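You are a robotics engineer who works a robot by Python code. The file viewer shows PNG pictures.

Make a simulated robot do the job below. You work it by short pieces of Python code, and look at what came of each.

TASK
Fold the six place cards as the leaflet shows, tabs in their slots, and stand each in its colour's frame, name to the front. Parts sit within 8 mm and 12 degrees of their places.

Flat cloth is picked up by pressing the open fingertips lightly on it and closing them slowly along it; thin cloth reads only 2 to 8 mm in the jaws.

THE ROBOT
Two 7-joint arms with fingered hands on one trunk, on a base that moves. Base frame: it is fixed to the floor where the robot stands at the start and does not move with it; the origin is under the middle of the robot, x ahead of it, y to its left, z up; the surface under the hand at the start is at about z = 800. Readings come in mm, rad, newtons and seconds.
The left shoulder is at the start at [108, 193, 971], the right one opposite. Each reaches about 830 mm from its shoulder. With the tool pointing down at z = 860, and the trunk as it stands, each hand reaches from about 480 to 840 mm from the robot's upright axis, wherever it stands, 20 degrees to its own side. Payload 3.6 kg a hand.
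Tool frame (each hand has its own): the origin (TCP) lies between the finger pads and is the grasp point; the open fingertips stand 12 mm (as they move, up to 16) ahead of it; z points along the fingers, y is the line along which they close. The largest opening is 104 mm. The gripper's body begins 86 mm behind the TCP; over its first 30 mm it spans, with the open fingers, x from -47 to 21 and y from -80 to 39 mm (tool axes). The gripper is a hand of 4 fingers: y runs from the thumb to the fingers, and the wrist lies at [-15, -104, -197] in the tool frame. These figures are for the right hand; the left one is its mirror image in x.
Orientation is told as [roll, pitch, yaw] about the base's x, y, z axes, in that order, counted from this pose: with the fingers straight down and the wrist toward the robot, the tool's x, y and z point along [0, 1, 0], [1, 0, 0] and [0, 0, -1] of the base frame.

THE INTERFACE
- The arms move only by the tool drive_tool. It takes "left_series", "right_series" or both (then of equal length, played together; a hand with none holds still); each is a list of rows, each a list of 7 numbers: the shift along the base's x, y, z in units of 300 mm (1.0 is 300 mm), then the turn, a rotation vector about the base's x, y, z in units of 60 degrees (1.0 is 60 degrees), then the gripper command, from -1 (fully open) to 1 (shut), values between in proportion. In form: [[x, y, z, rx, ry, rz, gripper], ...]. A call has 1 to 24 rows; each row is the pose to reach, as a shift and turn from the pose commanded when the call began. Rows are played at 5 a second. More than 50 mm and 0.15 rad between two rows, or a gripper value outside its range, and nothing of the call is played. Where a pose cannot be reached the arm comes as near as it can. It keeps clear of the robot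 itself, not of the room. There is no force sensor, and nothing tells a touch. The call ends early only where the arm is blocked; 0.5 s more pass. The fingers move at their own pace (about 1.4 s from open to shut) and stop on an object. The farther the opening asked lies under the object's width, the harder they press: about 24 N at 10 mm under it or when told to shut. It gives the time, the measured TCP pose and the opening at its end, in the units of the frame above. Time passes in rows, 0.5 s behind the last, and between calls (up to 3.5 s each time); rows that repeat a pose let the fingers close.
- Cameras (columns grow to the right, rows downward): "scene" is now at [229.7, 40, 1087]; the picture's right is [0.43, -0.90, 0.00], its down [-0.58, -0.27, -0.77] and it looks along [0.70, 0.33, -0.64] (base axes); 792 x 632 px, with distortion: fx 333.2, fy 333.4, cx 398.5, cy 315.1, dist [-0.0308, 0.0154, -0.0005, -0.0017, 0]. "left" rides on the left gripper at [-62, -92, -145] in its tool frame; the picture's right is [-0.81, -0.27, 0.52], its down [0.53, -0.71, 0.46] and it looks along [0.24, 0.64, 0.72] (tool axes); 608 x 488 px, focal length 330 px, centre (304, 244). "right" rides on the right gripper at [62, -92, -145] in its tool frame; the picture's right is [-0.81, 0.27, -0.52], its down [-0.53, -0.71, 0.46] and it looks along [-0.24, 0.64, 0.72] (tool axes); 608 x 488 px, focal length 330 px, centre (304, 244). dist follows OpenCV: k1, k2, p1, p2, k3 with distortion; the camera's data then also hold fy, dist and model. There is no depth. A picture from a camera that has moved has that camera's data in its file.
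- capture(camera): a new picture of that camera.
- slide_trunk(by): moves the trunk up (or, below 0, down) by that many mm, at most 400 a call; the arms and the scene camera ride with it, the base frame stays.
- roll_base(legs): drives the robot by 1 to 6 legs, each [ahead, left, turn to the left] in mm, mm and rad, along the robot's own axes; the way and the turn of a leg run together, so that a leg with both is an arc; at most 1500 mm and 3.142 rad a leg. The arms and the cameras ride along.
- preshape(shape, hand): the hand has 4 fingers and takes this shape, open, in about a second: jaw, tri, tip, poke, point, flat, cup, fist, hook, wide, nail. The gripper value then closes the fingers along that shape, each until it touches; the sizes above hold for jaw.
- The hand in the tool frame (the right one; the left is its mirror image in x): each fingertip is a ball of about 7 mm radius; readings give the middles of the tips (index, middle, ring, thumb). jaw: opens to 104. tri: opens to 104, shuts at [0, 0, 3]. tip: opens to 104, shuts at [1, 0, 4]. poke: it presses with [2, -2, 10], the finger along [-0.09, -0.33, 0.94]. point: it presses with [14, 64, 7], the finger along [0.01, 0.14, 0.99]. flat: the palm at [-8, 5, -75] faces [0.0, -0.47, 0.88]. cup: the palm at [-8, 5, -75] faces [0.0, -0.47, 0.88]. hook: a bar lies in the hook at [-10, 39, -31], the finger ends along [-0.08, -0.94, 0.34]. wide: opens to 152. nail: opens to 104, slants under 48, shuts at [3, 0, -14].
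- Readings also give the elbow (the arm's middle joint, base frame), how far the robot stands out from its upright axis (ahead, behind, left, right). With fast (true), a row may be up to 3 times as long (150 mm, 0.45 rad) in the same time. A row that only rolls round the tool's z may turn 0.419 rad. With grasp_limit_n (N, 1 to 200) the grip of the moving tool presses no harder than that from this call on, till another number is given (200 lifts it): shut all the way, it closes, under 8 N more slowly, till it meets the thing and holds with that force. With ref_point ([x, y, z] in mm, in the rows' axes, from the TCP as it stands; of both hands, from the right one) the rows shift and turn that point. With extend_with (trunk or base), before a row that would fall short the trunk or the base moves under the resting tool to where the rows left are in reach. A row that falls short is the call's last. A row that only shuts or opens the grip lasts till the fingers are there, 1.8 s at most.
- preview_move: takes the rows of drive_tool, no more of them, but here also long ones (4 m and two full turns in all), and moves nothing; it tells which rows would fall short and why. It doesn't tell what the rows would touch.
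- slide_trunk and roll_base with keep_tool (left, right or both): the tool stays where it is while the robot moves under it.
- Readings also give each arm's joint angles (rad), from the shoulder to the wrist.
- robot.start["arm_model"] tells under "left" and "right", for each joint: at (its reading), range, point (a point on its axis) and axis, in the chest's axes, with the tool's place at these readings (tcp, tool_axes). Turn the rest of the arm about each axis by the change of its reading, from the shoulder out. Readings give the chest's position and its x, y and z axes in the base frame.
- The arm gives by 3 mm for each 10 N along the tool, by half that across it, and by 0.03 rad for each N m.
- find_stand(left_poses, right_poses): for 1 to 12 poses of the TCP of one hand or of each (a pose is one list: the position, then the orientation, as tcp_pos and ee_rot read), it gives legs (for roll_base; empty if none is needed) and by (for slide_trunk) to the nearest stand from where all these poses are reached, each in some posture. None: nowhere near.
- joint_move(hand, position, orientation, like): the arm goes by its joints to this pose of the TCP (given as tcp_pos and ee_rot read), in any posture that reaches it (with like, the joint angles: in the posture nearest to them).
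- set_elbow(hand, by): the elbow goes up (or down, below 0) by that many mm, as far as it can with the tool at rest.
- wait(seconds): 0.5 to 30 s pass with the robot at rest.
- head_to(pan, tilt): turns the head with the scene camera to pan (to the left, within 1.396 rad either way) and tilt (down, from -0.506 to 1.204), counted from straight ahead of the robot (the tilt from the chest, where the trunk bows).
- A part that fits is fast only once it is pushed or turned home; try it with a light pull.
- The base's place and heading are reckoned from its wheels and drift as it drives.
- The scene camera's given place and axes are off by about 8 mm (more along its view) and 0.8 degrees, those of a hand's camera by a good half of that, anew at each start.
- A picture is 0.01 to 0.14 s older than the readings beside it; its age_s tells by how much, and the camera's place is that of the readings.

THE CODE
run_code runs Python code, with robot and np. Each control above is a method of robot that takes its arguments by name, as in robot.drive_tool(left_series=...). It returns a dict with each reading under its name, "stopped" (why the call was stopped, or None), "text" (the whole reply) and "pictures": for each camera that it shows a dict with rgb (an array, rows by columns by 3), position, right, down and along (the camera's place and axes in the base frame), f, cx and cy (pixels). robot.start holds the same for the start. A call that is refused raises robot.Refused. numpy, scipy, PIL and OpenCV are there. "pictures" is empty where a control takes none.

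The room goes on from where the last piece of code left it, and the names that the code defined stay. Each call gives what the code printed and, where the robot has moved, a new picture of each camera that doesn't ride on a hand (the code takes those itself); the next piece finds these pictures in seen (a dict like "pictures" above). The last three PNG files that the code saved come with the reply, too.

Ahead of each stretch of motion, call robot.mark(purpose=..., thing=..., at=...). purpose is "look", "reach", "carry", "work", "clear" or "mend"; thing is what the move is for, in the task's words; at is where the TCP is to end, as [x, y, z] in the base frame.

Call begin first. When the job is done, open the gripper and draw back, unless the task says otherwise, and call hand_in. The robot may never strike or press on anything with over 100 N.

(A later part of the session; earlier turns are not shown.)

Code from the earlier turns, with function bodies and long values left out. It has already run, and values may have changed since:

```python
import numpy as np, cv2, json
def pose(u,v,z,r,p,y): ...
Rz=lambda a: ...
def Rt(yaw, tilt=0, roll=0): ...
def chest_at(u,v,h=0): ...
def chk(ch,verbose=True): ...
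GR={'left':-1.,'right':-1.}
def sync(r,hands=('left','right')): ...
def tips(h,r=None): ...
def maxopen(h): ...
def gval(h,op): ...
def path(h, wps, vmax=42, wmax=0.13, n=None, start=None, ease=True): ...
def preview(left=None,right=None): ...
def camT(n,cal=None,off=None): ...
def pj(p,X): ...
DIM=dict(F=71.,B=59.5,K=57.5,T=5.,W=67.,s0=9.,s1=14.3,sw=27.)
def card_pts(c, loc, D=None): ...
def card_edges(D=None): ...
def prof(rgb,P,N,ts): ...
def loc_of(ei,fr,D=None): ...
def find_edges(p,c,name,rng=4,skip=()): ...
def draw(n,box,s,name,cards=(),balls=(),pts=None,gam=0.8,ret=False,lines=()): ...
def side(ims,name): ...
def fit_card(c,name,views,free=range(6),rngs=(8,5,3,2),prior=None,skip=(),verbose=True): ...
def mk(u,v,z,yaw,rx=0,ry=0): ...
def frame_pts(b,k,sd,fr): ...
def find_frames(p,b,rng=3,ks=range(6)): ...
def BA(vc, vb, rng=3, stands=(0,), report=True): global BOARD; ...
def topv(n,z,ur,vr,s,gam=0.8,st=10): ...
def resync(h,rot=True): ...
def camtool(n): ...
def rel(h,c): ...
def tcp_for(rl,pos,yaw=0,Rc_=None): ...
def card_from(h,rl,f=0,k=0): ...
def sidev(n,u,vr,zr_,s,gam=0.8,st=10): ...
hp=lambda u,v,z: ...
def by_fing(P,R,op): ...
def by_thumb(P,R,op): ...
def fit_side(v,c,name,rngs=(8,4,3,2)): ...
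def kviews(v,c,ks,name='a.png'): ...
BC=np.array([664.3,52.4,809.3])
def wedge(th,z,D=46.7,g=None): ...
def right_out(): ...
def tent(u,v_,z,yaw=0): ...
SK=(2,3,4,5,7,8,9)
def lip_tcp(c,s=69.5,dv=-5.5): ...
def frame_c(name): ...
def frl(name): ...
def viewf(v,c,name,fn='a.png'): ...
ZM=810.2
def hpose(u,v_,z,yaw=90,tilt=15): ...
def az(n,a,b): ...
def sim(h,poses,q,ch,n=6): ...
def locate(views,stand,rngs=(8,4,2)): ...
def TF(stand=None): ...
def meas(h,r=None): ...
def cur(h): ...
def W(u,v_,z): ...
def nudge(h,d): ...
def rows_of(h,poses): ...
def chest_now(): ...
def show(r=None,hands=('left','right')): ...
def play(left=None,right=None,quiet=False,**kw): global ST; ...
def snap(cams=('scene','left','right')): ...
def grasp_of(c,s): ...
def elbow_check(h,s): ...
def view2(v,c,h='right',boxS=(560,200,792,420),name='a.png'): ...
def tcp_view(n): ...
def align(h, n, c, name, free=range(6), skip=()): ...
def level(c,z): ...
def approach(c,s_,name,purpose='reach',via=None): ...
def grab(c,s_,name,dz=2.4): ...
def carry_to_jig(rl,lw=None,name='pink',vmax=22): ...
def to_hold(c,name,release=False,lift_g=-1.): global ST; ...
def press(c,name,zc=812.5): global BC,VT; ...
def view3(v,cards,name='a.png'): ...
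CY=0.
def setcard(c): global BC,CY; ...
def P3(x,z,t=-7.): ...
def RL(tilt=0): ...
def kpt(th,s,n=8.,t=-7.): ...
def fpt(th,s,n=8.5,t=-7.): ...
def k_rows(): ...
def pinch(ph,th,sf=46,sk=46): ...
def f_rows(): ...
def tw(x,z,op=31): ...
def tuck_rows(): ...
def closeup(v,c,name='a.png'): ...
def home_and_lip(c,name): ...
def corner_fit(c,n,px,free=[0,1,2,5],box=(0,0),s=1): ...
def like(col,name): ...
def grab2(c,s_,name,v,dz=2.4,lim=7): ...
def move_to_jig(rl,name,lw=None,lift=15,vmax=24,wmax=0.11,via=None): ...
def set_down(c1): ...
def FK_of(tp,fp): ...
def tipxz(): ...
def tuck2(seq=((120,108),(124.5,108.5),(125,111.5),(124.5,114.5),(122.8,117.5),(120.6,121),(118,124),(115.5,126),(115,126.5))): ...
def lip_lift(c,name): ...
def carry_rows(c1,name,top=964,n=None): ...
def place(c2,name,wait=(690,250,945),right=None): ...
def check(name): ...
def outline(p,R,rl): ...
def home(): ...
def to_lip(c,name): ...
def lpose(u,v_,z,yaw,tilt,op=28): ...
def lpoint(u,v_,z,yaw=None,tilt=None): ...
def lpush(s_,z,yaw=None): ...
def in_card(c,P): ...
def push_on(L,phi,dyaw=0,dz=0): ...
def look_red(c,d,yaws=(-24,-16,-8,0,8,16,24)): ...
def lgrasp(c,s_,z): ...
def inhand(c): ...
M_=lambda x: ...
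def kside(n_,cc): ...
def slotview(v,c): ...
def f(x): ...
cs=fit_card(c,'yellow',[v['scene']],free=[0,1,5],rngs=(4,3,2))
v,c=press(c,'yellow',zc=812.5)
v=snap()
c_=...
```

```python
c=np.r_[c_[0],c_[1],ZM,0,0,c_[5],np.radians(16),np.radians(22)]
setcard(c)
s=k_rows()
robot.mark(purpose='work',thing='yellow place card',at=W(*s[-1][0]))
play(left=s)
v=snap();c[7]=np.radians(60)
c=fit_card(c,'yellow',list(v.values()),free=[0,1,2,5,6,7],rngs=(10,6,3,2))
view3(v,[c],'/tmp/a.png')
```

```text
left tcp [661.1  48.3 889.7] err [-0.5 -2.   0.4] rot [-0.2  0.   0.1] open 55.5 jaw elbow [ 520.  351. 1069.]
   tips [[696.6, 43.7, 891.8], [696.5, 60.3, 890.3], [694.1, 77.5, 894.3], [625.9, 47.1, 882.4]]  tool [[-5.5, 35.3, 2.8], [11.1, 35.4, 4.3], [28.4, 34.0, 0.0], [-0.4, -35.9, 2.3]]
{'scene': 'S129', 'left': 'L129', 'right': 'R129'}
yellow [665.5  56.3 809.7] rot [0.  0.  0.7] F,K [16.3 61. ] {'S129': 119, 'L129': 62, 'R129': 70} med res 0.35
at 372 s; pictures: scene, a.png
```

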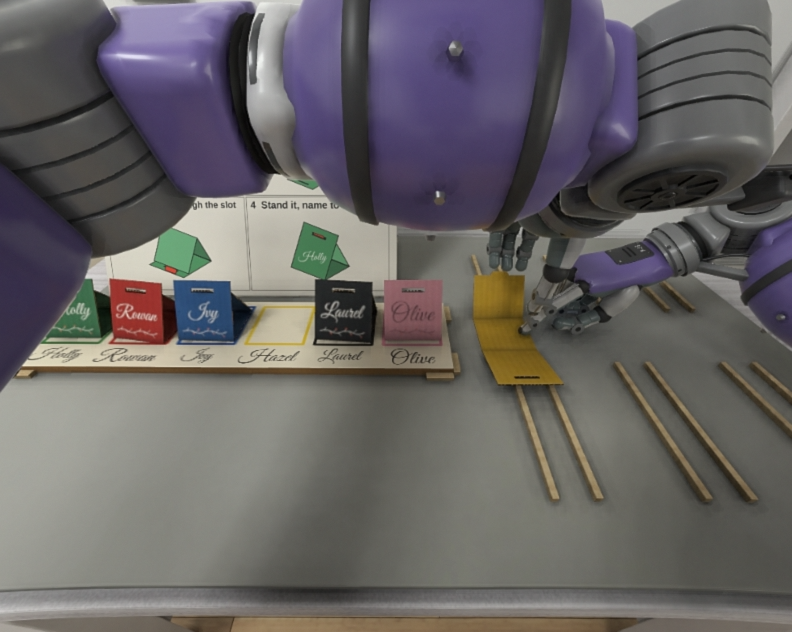

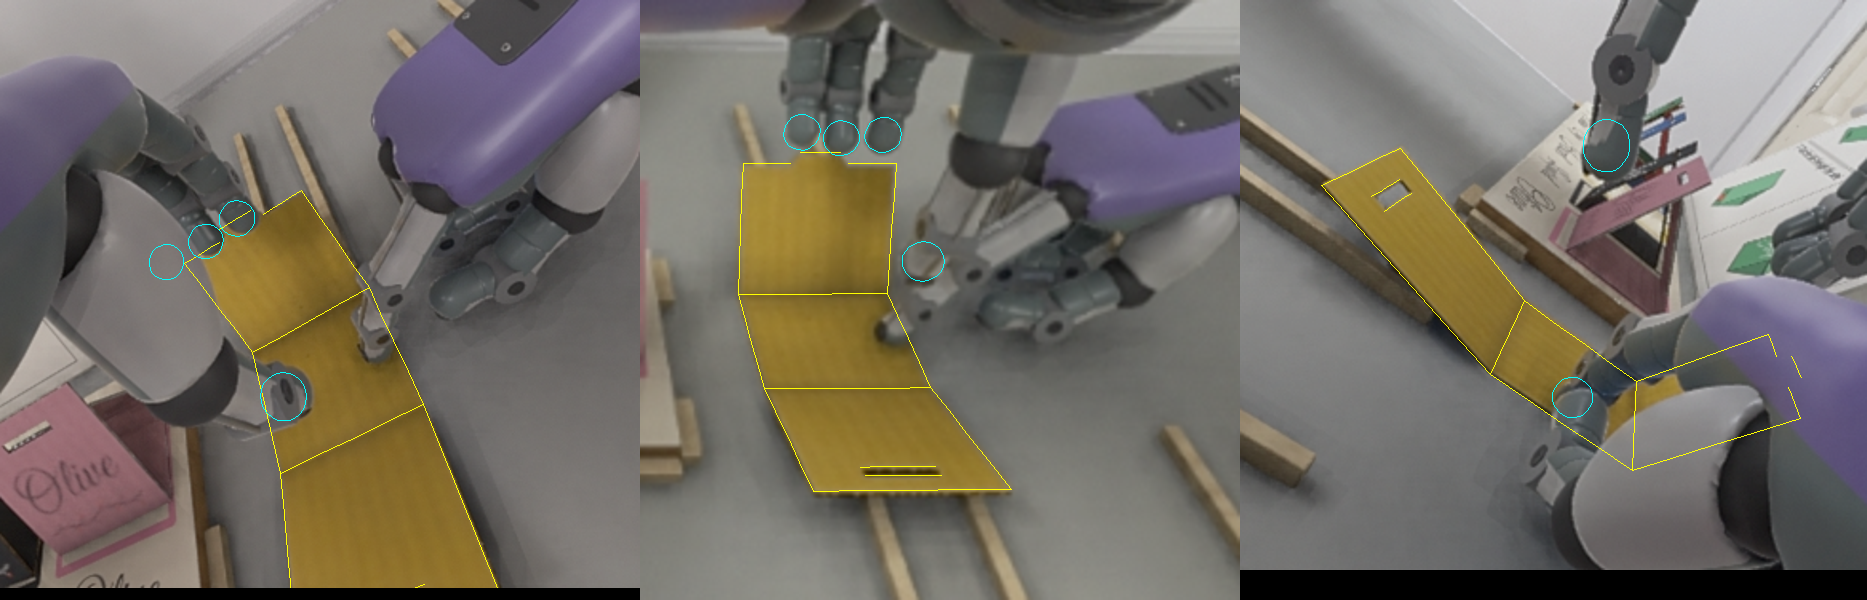

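```python
setcard(c); sa,sb=f_rows()
robot.mark(purpose='work',thing='yellow place card',at=W(*sa[-1][0]))
play(left=sa)
v=snap();c[6]=np.radians(91)
c=fit_card(c,'yellow',list(v.values()),free=[0,1,5,6,7],rngs=(10,6,3,2))
view3(v,[c],'/tmp/a.png')
```

```text
left tcp [684.5  46.8 880.1] err [-0.1 -2.8  0.6] rot [-0.   0.3  0.2] open 97.9 jaw elbow [ 523.  347. 1057.]
   tips [[742.3, 41.1, 889.5], [742.3, 58.6, 888.5], [741.9, 75.3, 892.4], [628.0, 45.7, 866.2]]  tool [[-6.6, 58.4, 2.5], [10.9, 58.5, 3.6], [27.6, 59.1, -0.3], [-0.2, -58.2, 2.1]]
{'scene': 'S130', 'left': 'L130', 'right': 'R130'}
yellow [664.7  56.2 809.7] rot [0.  0.  0.5] F,K [92.2 55.7] {'S130': 80, 'L130': 51, 'R130': 32} med res 0.34
at 377 s; pictures: scene, a.png
```

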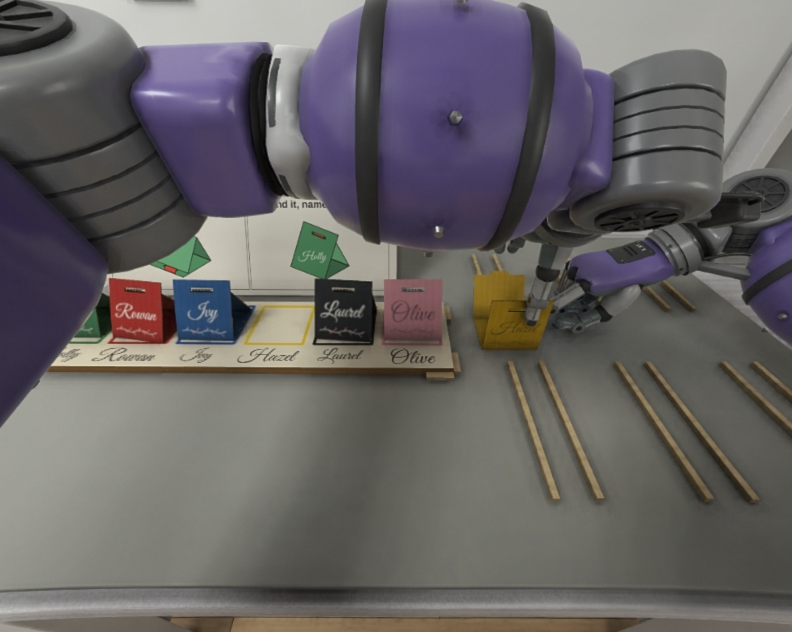

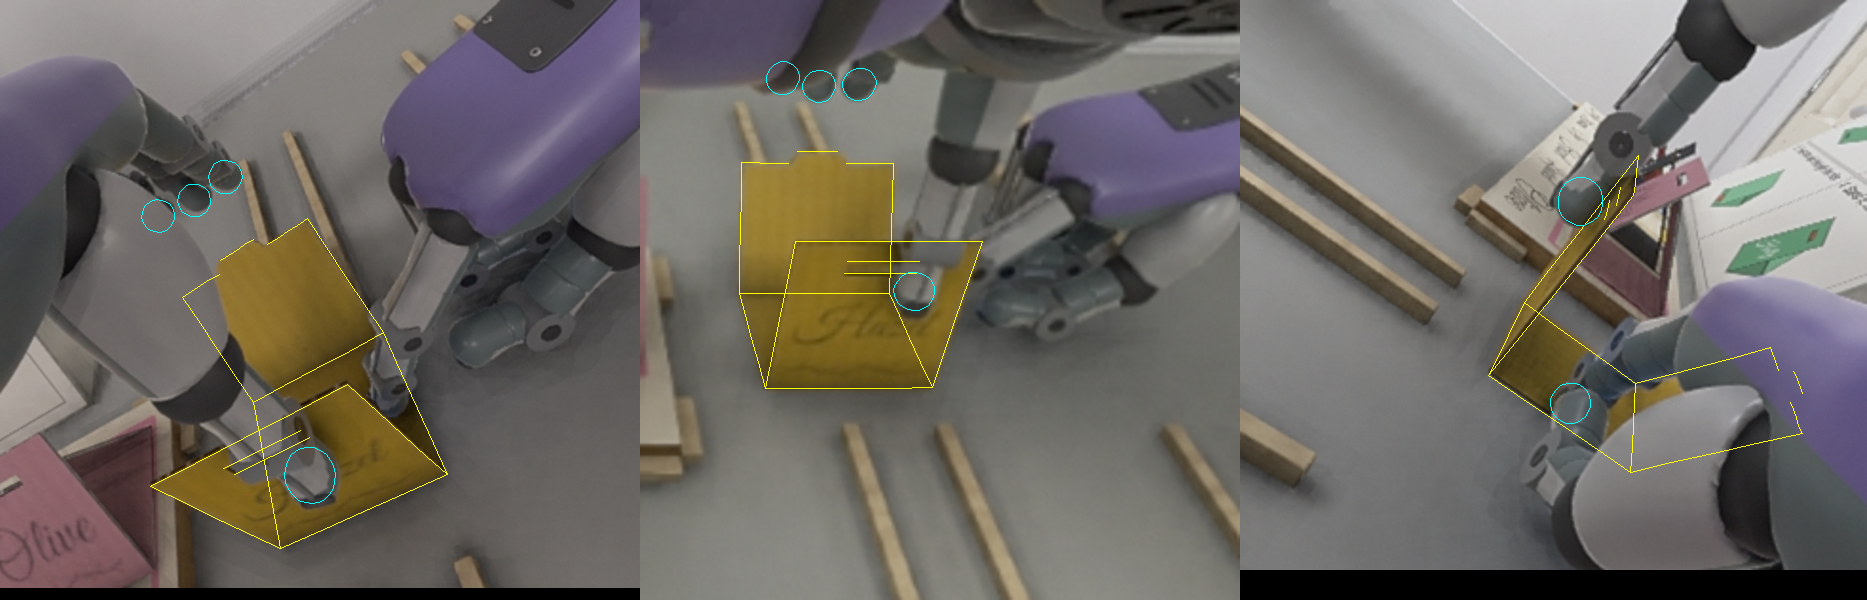

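```python
setcard(c); sa,sb=f_rows()
play(left=sb+[tw(-2,47,24)]+[tw(-1.5,46,23)]*4,grasp_limit_n=6)
tp,fp=tipxz();print(tp.round(1),fp.round(1),np.round(FK_of(tp,fp),1))
v=snap();c[6]=np.radians(116);c[7]=np.radians(116)
closeup(v,c,'/tmp/a.png')
```

```text
left tcp [664.1  49.3 855.5] err [ 0.8  0.1 -0.7] rot [-0.   0.1 -0. ] open 25.5 jaw elbow [ 525.  348. 1046.]
   tips [[681.9, 42.9, 851.9], [682.2, 60.0, 852.5], [680.7, 78.0, 856.0], [649.0, 49.1, 852.7]]  tool [[-6.6, 17.8, 3.6], [10.5, 18.2, 3.0], [28.5, 16.9, -0.5], [-0.1, -15.1, 2.8]]
[-15.8  42.5] [17.3 42. ] [118.7 117.4]
{'scene': 'S131', 'left': 'L131', 'right': 'R131'}
at 381 s; pictures: scene, a.png
```

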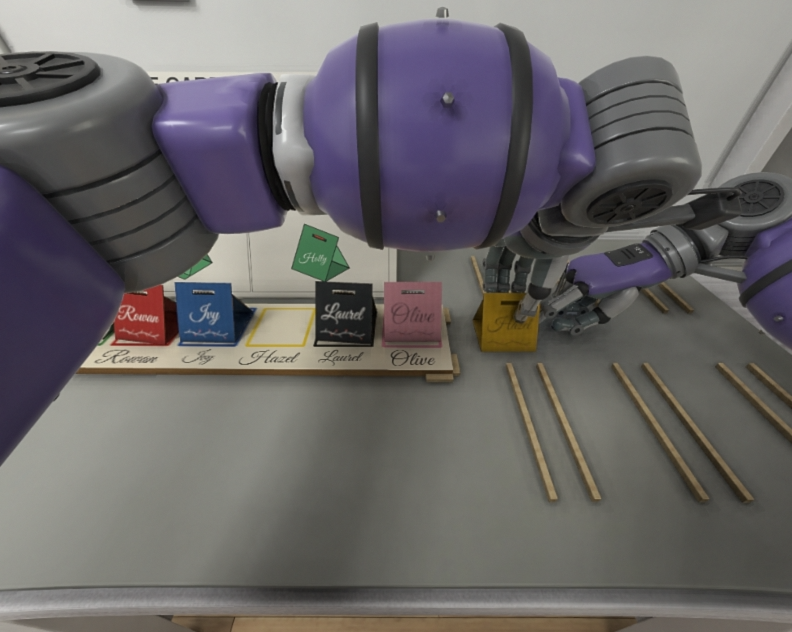

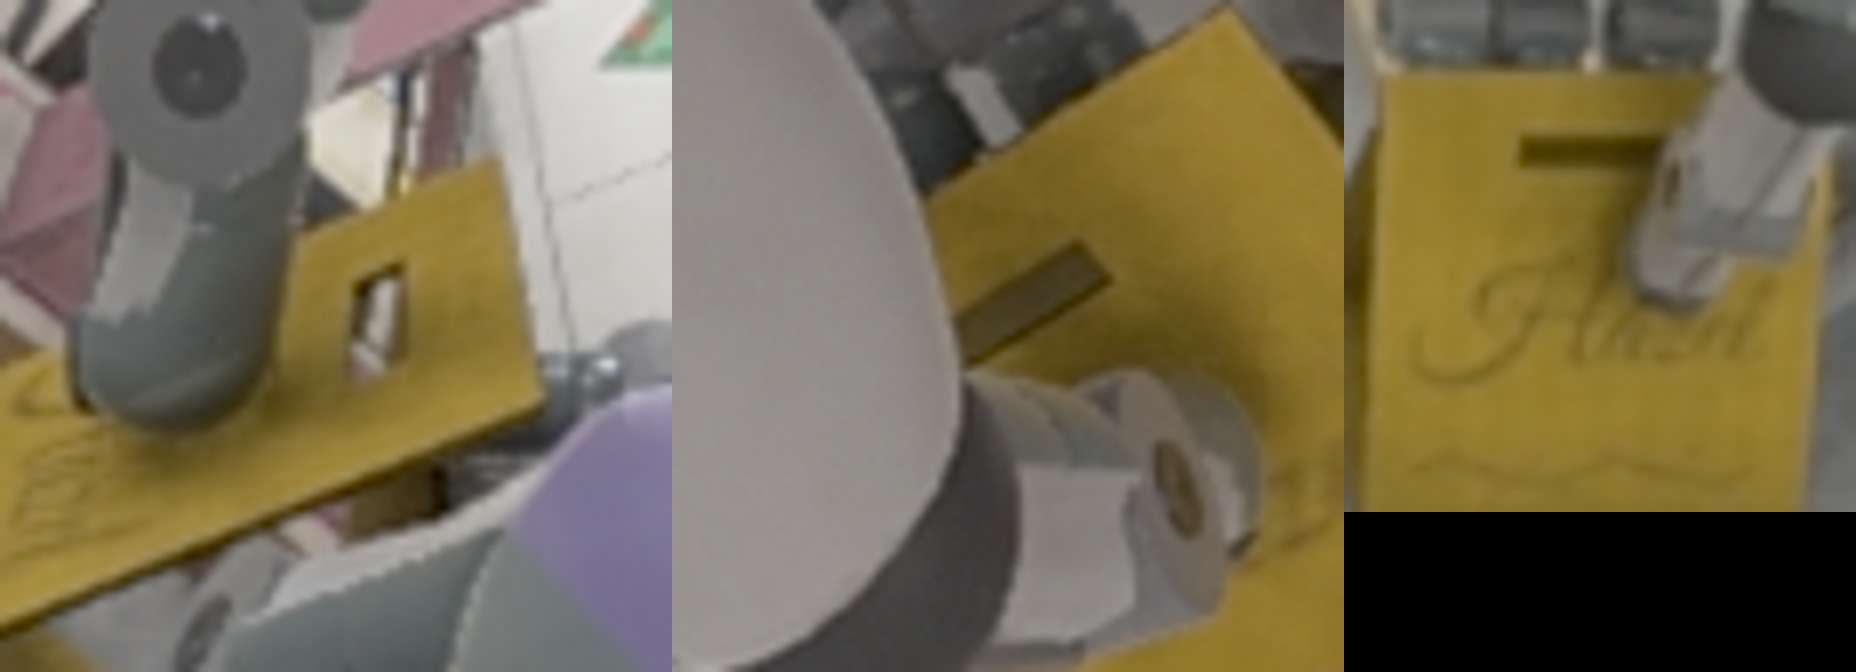

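```python
p,R=cur('left');g=GR['left'];M=Rz(np.radians(CY))
play(left=[(p+M@np.array([a,0,0]),R,g) for a in (-1.8,-3.6,-3.6)])
tp,fp=tipxz();print(tp.round(1),fp.round(1),np.round(FK_of(tp,fp),1))
v=snap();closeup(v,c,'/tmp/a.png')
```

```text
left tcp [659.2  48.3 856.3] err [-0.5 -0.8  0.1] rot [-0.   0.1 -0. ] open 20.7 jaw elbow [ 525.  348. 1046.]
   tips [[677.0, 41.9, 852.7], [675.6, 59.1, 853.2], [673.0, 76.1, 854.9], [642.4, 48.0, 853.8]]  tool [[-6.6, 17.8, 3.6], [10.7, 16.5, 3.1], [27.7, 14.1, 1.4], [-0.2, -16.8, 2.5]]
[-22.4  43.6] [11.5 42.7] [110.3 123.3]
{'scene': 'S132', 'left': 'L132', 'right': 'R132'}
at 382 s; pictures: scene, a.png
```

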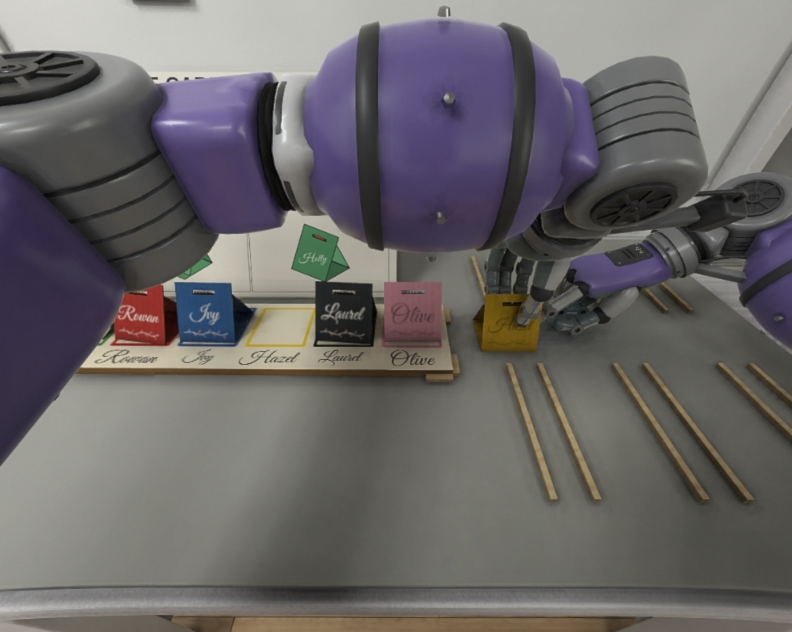

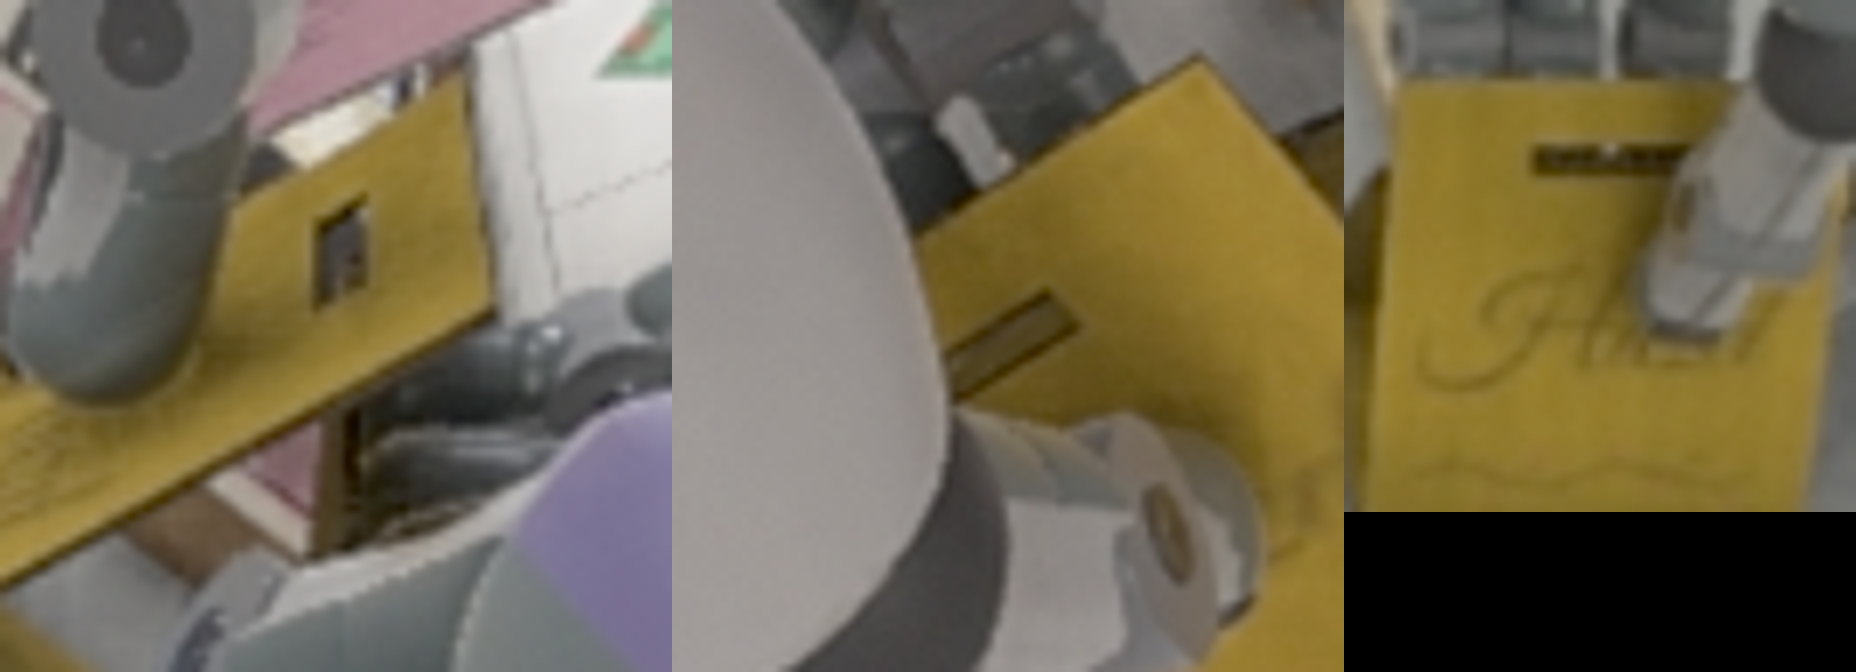

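```python
c[6]=np.radians(112);c[7]=np.radians(123)
cc=fit_card(c,'yellow',list(v.values()),free=[0,1,5,6],rngs=(6,3,2),skip=SK)
slotview(v,cc)
s=tuck2(((123.5,112),(123.3,114.5),(122.5,117.5),(120.6,121),(118,124),(115.5,126),(115,126.5)))
```

```text
yellow [665.2  57.9 809.7] rot [0.  0.  1.7] F,K [111.1 123. ] {'S132': 32, 'L132': 25, 'R132': 33} med res 0.57
now F,K [110.3 123.3] [-22.4  43.6] [11.5 42.7]
[ 0.8 -1.5] [ 2.1 -3.2] [ 3.7 -4.6] [ 5.9 -5.7] [ 8.1 -6.1] [ 9.8 -6. ] [10.2 -6.1]
at 382 s; pictures: a.png
```

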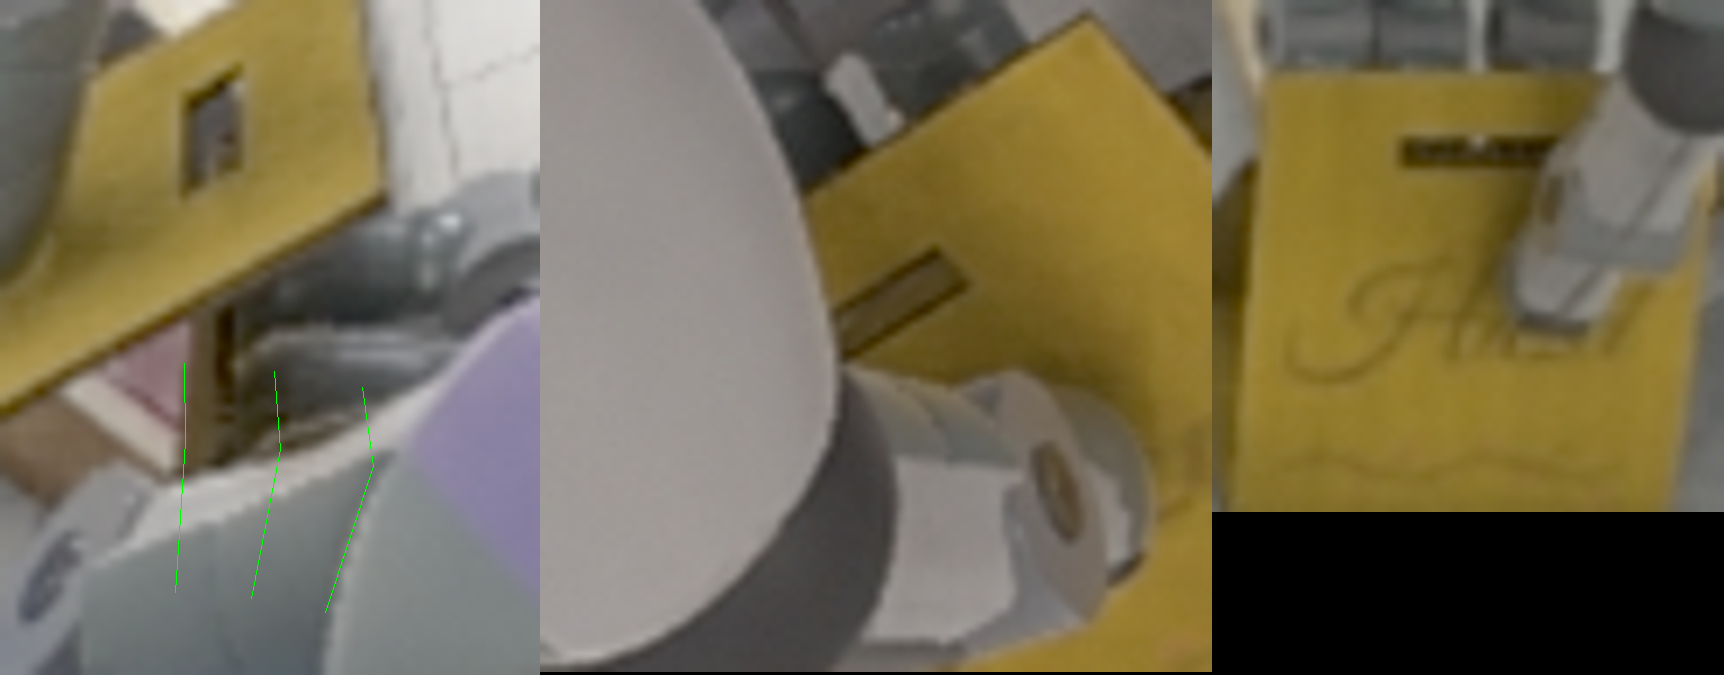

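```python
play(left=s)
tp,fp=tipxz();print(tp.round(1),fp.round(1),np.round(FK_of(tp,fp),1))
v=snap();cc[6]=np.radians(119);cc[7]=np.radians(122)
cc=fit_card(cc,'yellow',list(v.values()),free=[0,1,5,6],rngs=(6,3,2),skip=SK)
closeup(v,cc,'/tmp/b.png');slotview(v,cc)
```

```text
left tcp [670.4  48.3 851.2] err [ 0.5 -0.9  1.1] rot [-0.   0.1 -0. ] open 23.8 jaw elbow [ 528.  347. 1041.]
   tips [[689.5, 42.2, 847.2], [688.6, 60.2, 846.5], [689.2, 75.5, 851.6], [648.0, 48.4, 848.1]]  tool [[-6.3, 19.1, 4.0], [11.7, 18.3, 4.7], [27.0, 19.1, -0.4], [0.3, -22.4, 3.1]]
[-16.8  37.9] [24.3 36.6] [120.6 111.3]
{'scene': 'S133', 'left': 'L133', 'right': 'R133'}
yellow [664.6  56.7 809.7] rot [0.  0.  1.6] F,K [117.7 122. ] {'S133': 34, 'L133': 25, 'R133': 37} med res 0.32
at 384 s; pictures: scene, b.png, a.png
```

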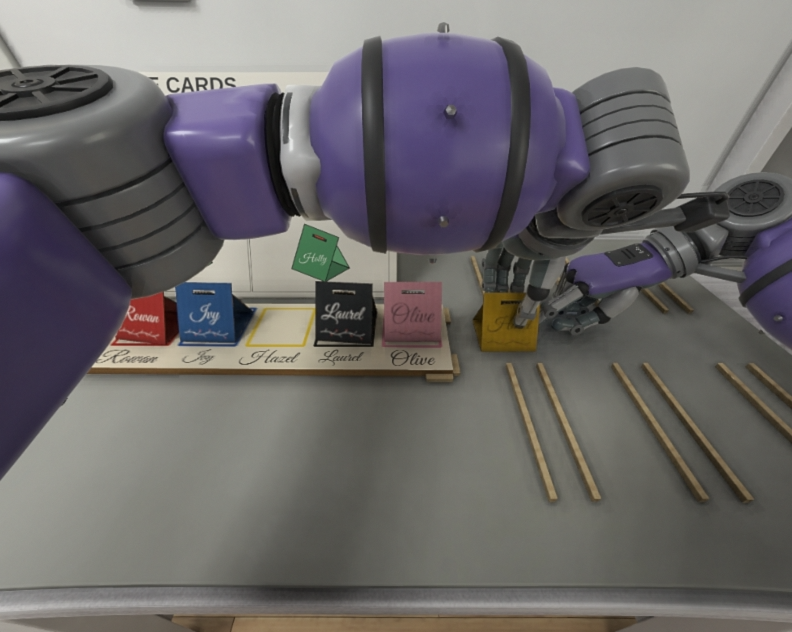

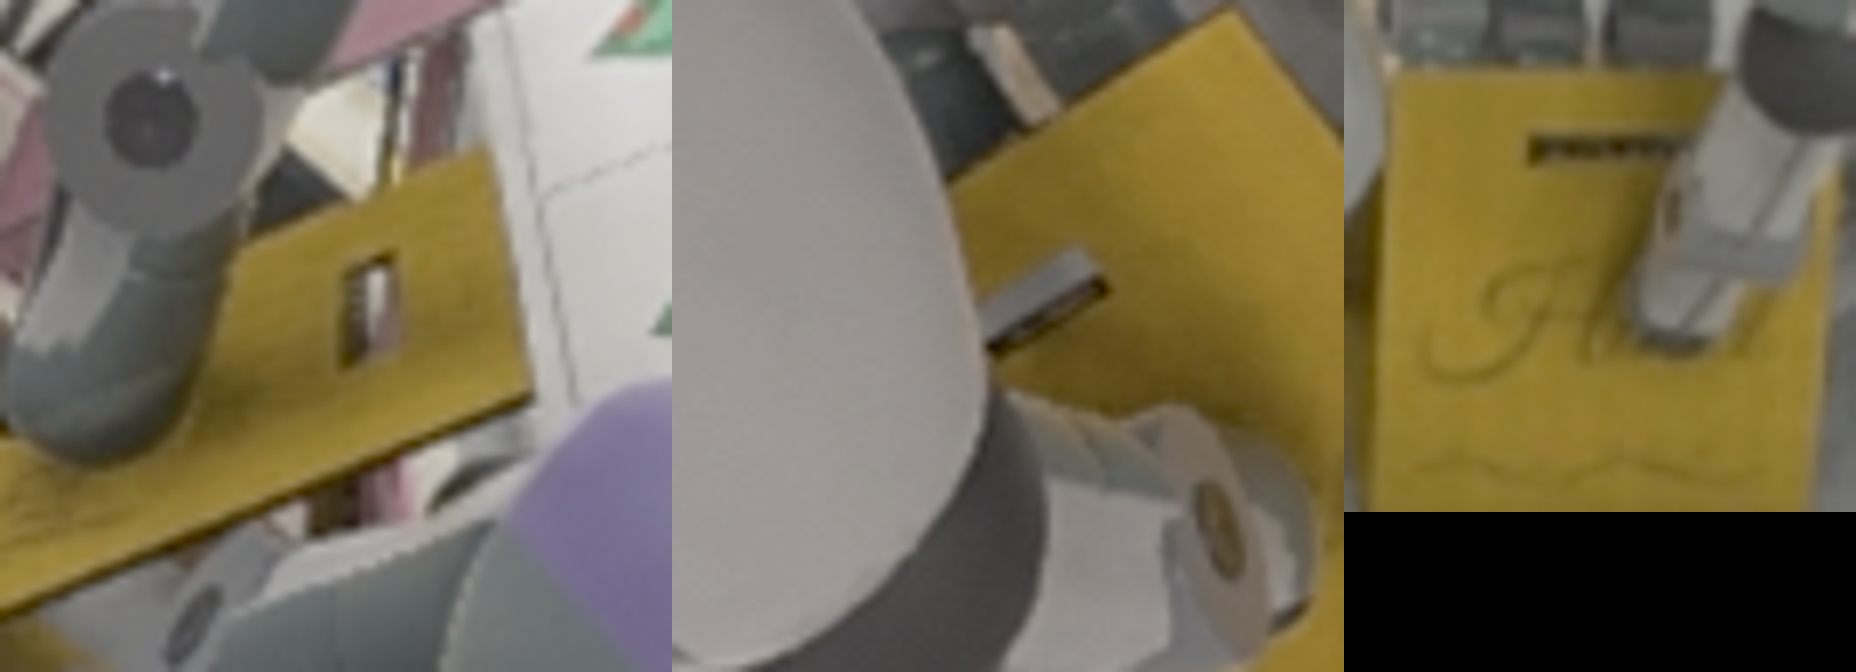

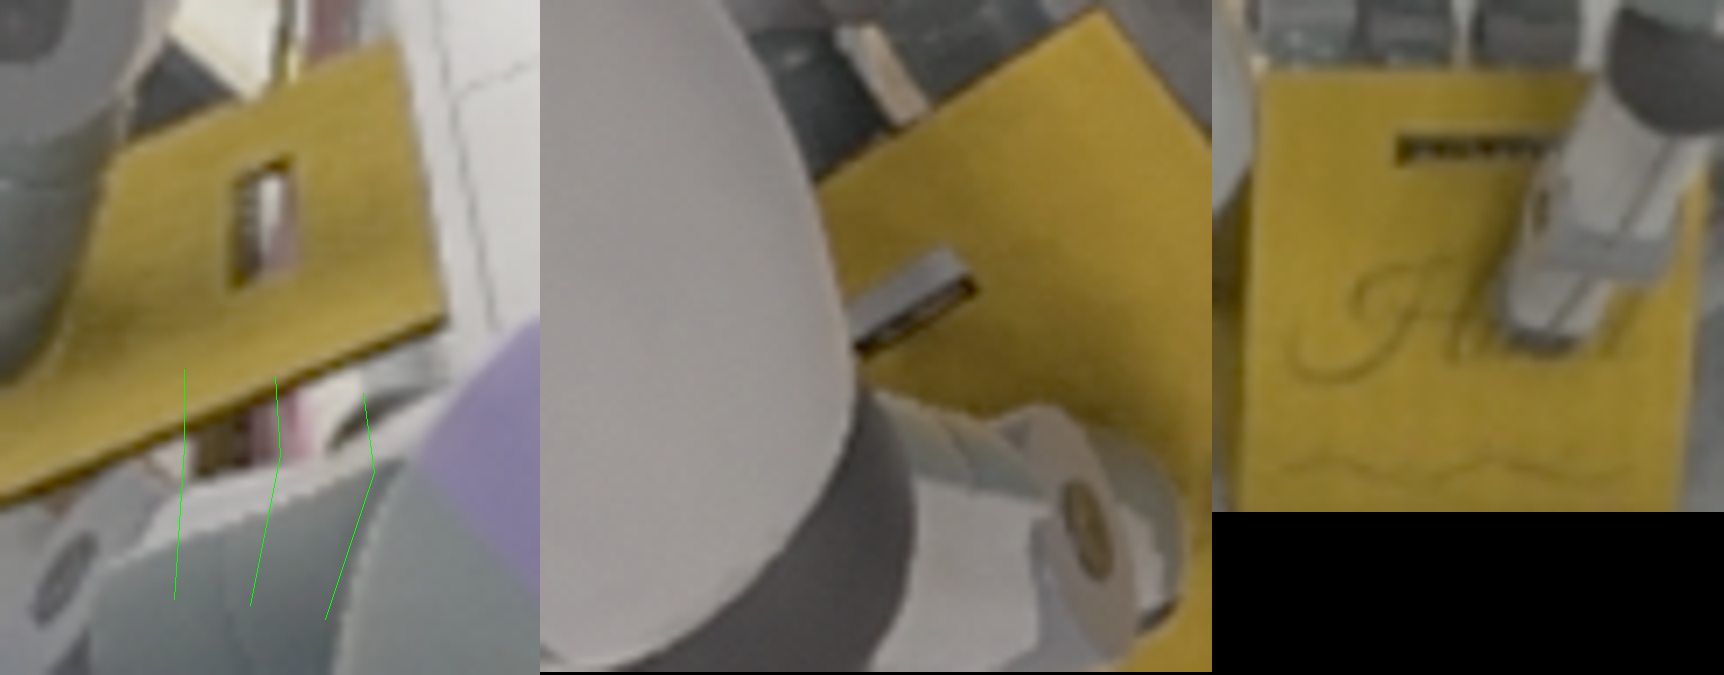

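```python
home()
tp,fp=tipxz();print(tp.round(1),fp.round(1),np.round(FK_of(tp,fp),1))
v=snap()
cc=fit_card(cc,'yellow',list(v.values()),free=[0,1,5,6],rngs=(6,3,2),skip=SK)
slotview(v,cc)
```

```text
left tcp [669.   47.2 850.3] err [-0.9 -2.1  0.2] rot [ 0.2  0.2 -0.2] open 19.7 jaw elbow [ 528.  347. 1041.]
   tips [[681.3, 41.3, 847.6], [684.1, 58.7, 846.9], [680.4, 75.2, 849.4], [649.0, 48.5, 847.3]]  tool [[-6.0, 12.3, 2.6], [11.4, 15.2, 3.4], [27.9, 11.6, 0.9], [1.4, -20.0, 3.1]]
[-15.8  37.1] [18.  37.1] [122.6 119.9]
{'scene': 'S134', 'left': 'L134', 'right': 'R134'}
yellow [663.9  56.  809.7] rot [0.  0.  0.7] F,K [118.3 122. ] {'S134': 32, 'L134': 26, 'R134': 33} med res 0.50
at 389 s; pictures: scene, a.png
```

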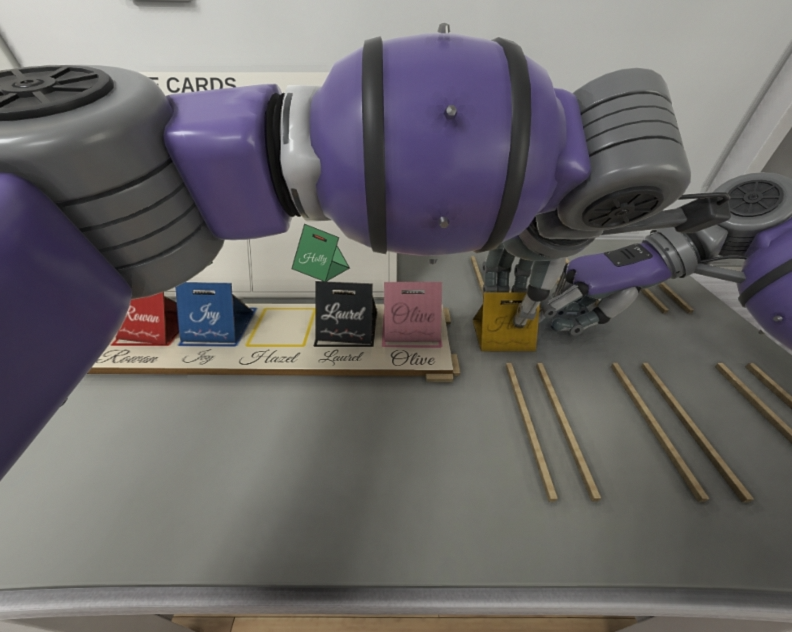

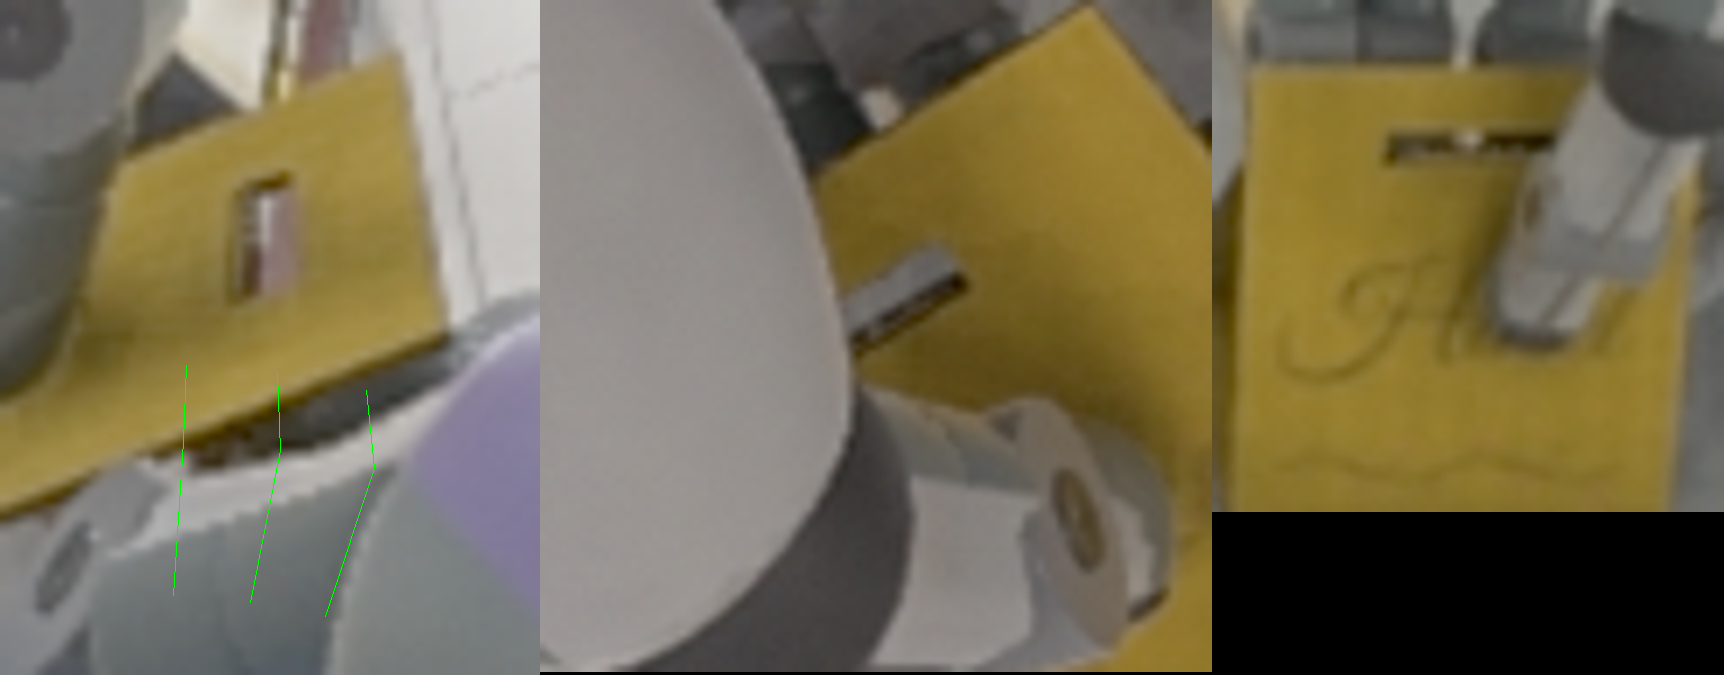

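```python
c=cc.copy();c[2]=ZM;setcard(c)
v,c=to_lip(c,'yellow')
view3(v,[c],'/tmp/b.png');closeup(v,c,'/tmp/a.png')
```

```text
left rows 8 ik err 0.0 elbow to rack 686 [ 519.  301. 1034.] min z 1034 wrist to rack 448
right rows 7 ik err 0.2 elbow to rack 136 [ 418. -249.  909.] min z 886 wrist to rack 140
left tcp [668.1  50.2 871.3] err [-0.4 -0.3  0.9] rot [-0.1  0.3 -0.1] open 39.3 jaw elbow [ 521.  303. 1036.]
   tips [[689.5, 44.2, 854.5], [689.7, 61.9, 854.8], [691.0, 78.3, 856.4], [642.6, 50.6, 882.5]]  tool [[-6.3, 26.9, 3.8], [11.4, 27.0, 3.3], [27.8, 27.5, 1.2], [0.6, -27.7, 3.2]]
right tcp [678.3 -92.6 828.8] err [-1.3  0.4 -0.6] rot [ 0.2 -0.  -0. ] open 0.1 point elbow [ 417. -251.  902.]
   tips [[664.3, -32.0, 844.9], [687.9, -114.7, 881.3], [703.5, -117.8, 887.3], [660.5, -69.6, 863.9]]  tool [[14.0, 62.7, 0.3], [-9.6, -7.6, -56.5], [-25.2, -9.0, -63.1], [17.8, 31.4, -27.8]]
{'scene': 'S135', 'left': 'L135', 'right': 'R135'}
yellow [665.5  56.3 810.2] rot [0.  0.  1.9] F,K [118.2 122. ] {'S135': 36, 'L135': 3, 'R135': 40} med res 0.36
at 391 s; pictures: scene, b.png, a.png
```

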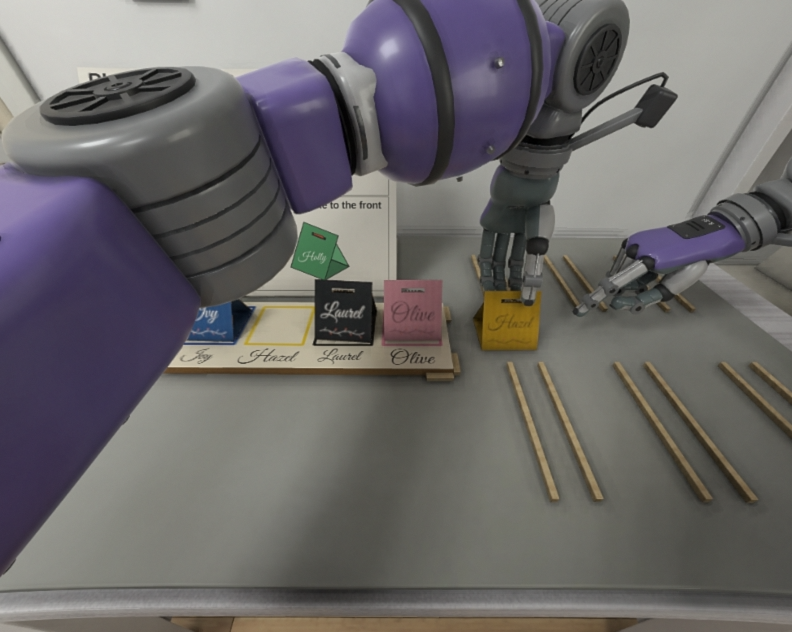

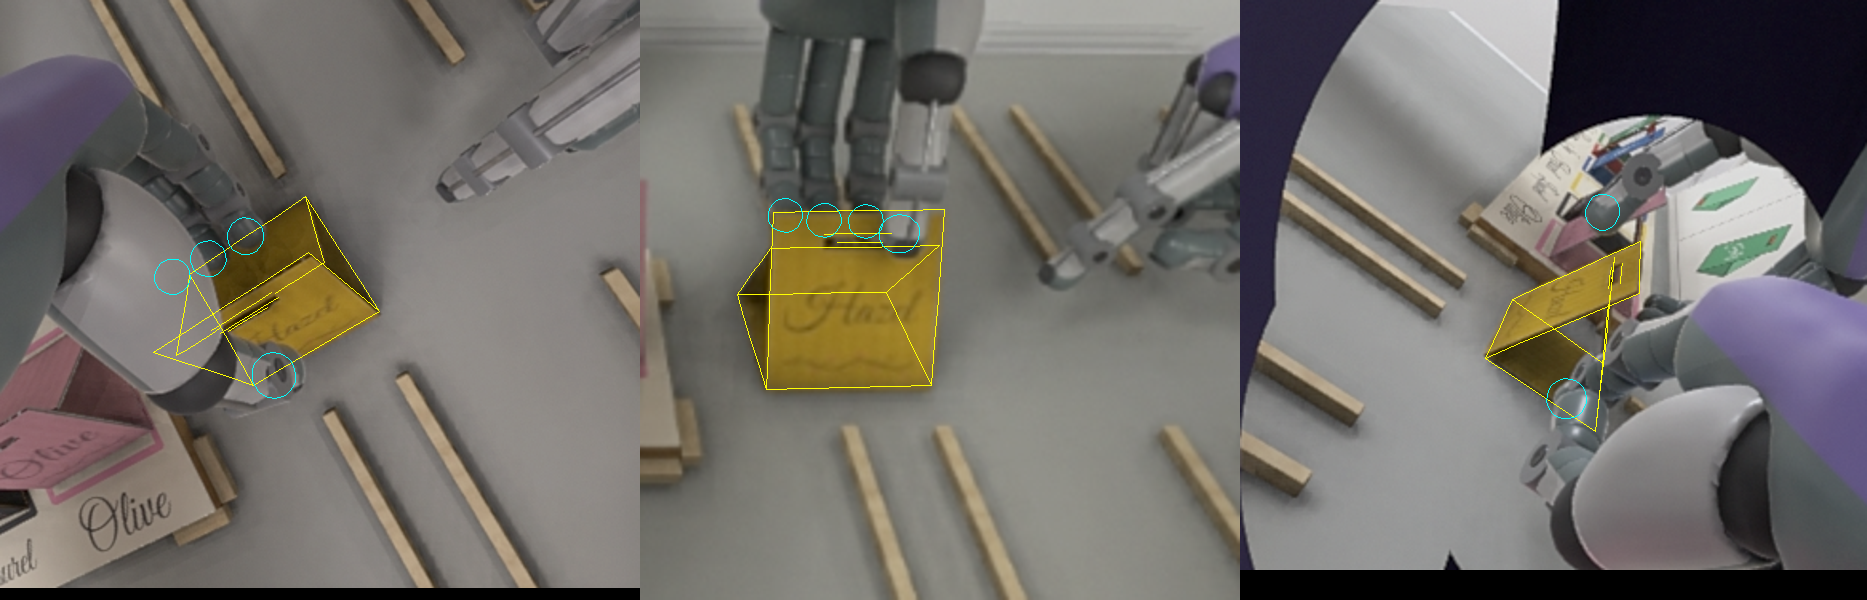

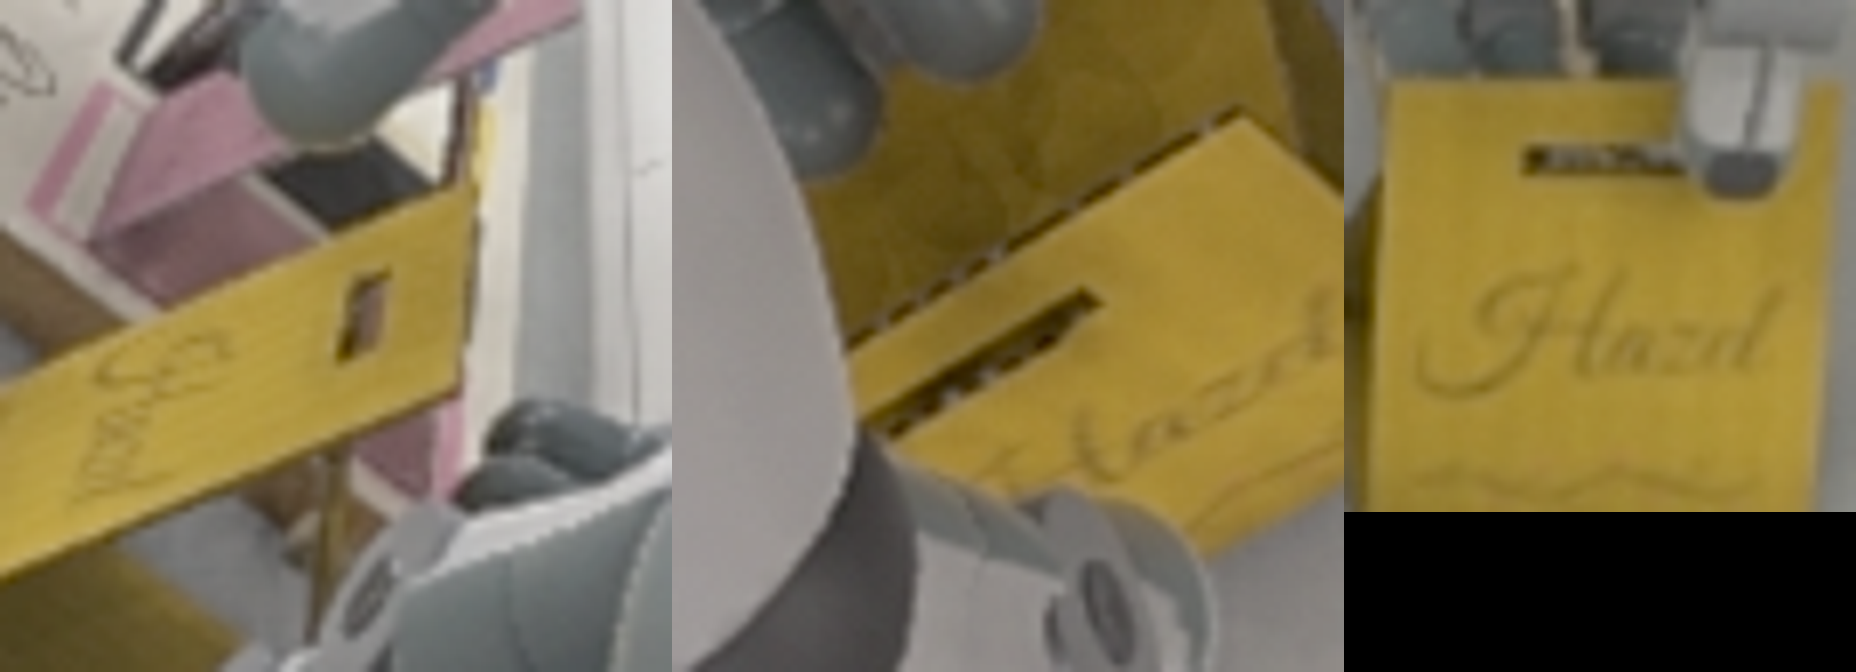

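```python
v,c1=lip_lift(c,'yellow')
view3(v,[c1],'/tmp/a.png')
```

```text
left tcp [671.3  51.7 910.7] err [ 2.  -2.5 -0.8] rot [-0.2  0.1 -0.2] open 0.0 jaw elbow [ 509.  294. 1064.]
   tips [[671.1, 44.4, 906.2], [672.0, 63.5, 906.7], [671.9, 79.5, 910.0], [660.9, 51.6, 912.8]]  tool [[-7.3, 1.9, 4.1], [11.8, 2.9, 2.9], [27.8, 1.6, -0.2], [0.2, -10.0, 3.4]]
{'scene': 'S136', 'left': 'L136', 'right': 'R136'}
yellow [661.2  57.4 851.1] rot [-0.8  1.9  4.4] F,K [118.2 122. ] {'S136': 36, 'L136': 16, 'R136': 31} med res 0.21
at 396 s; pictures: scene, a.png
```

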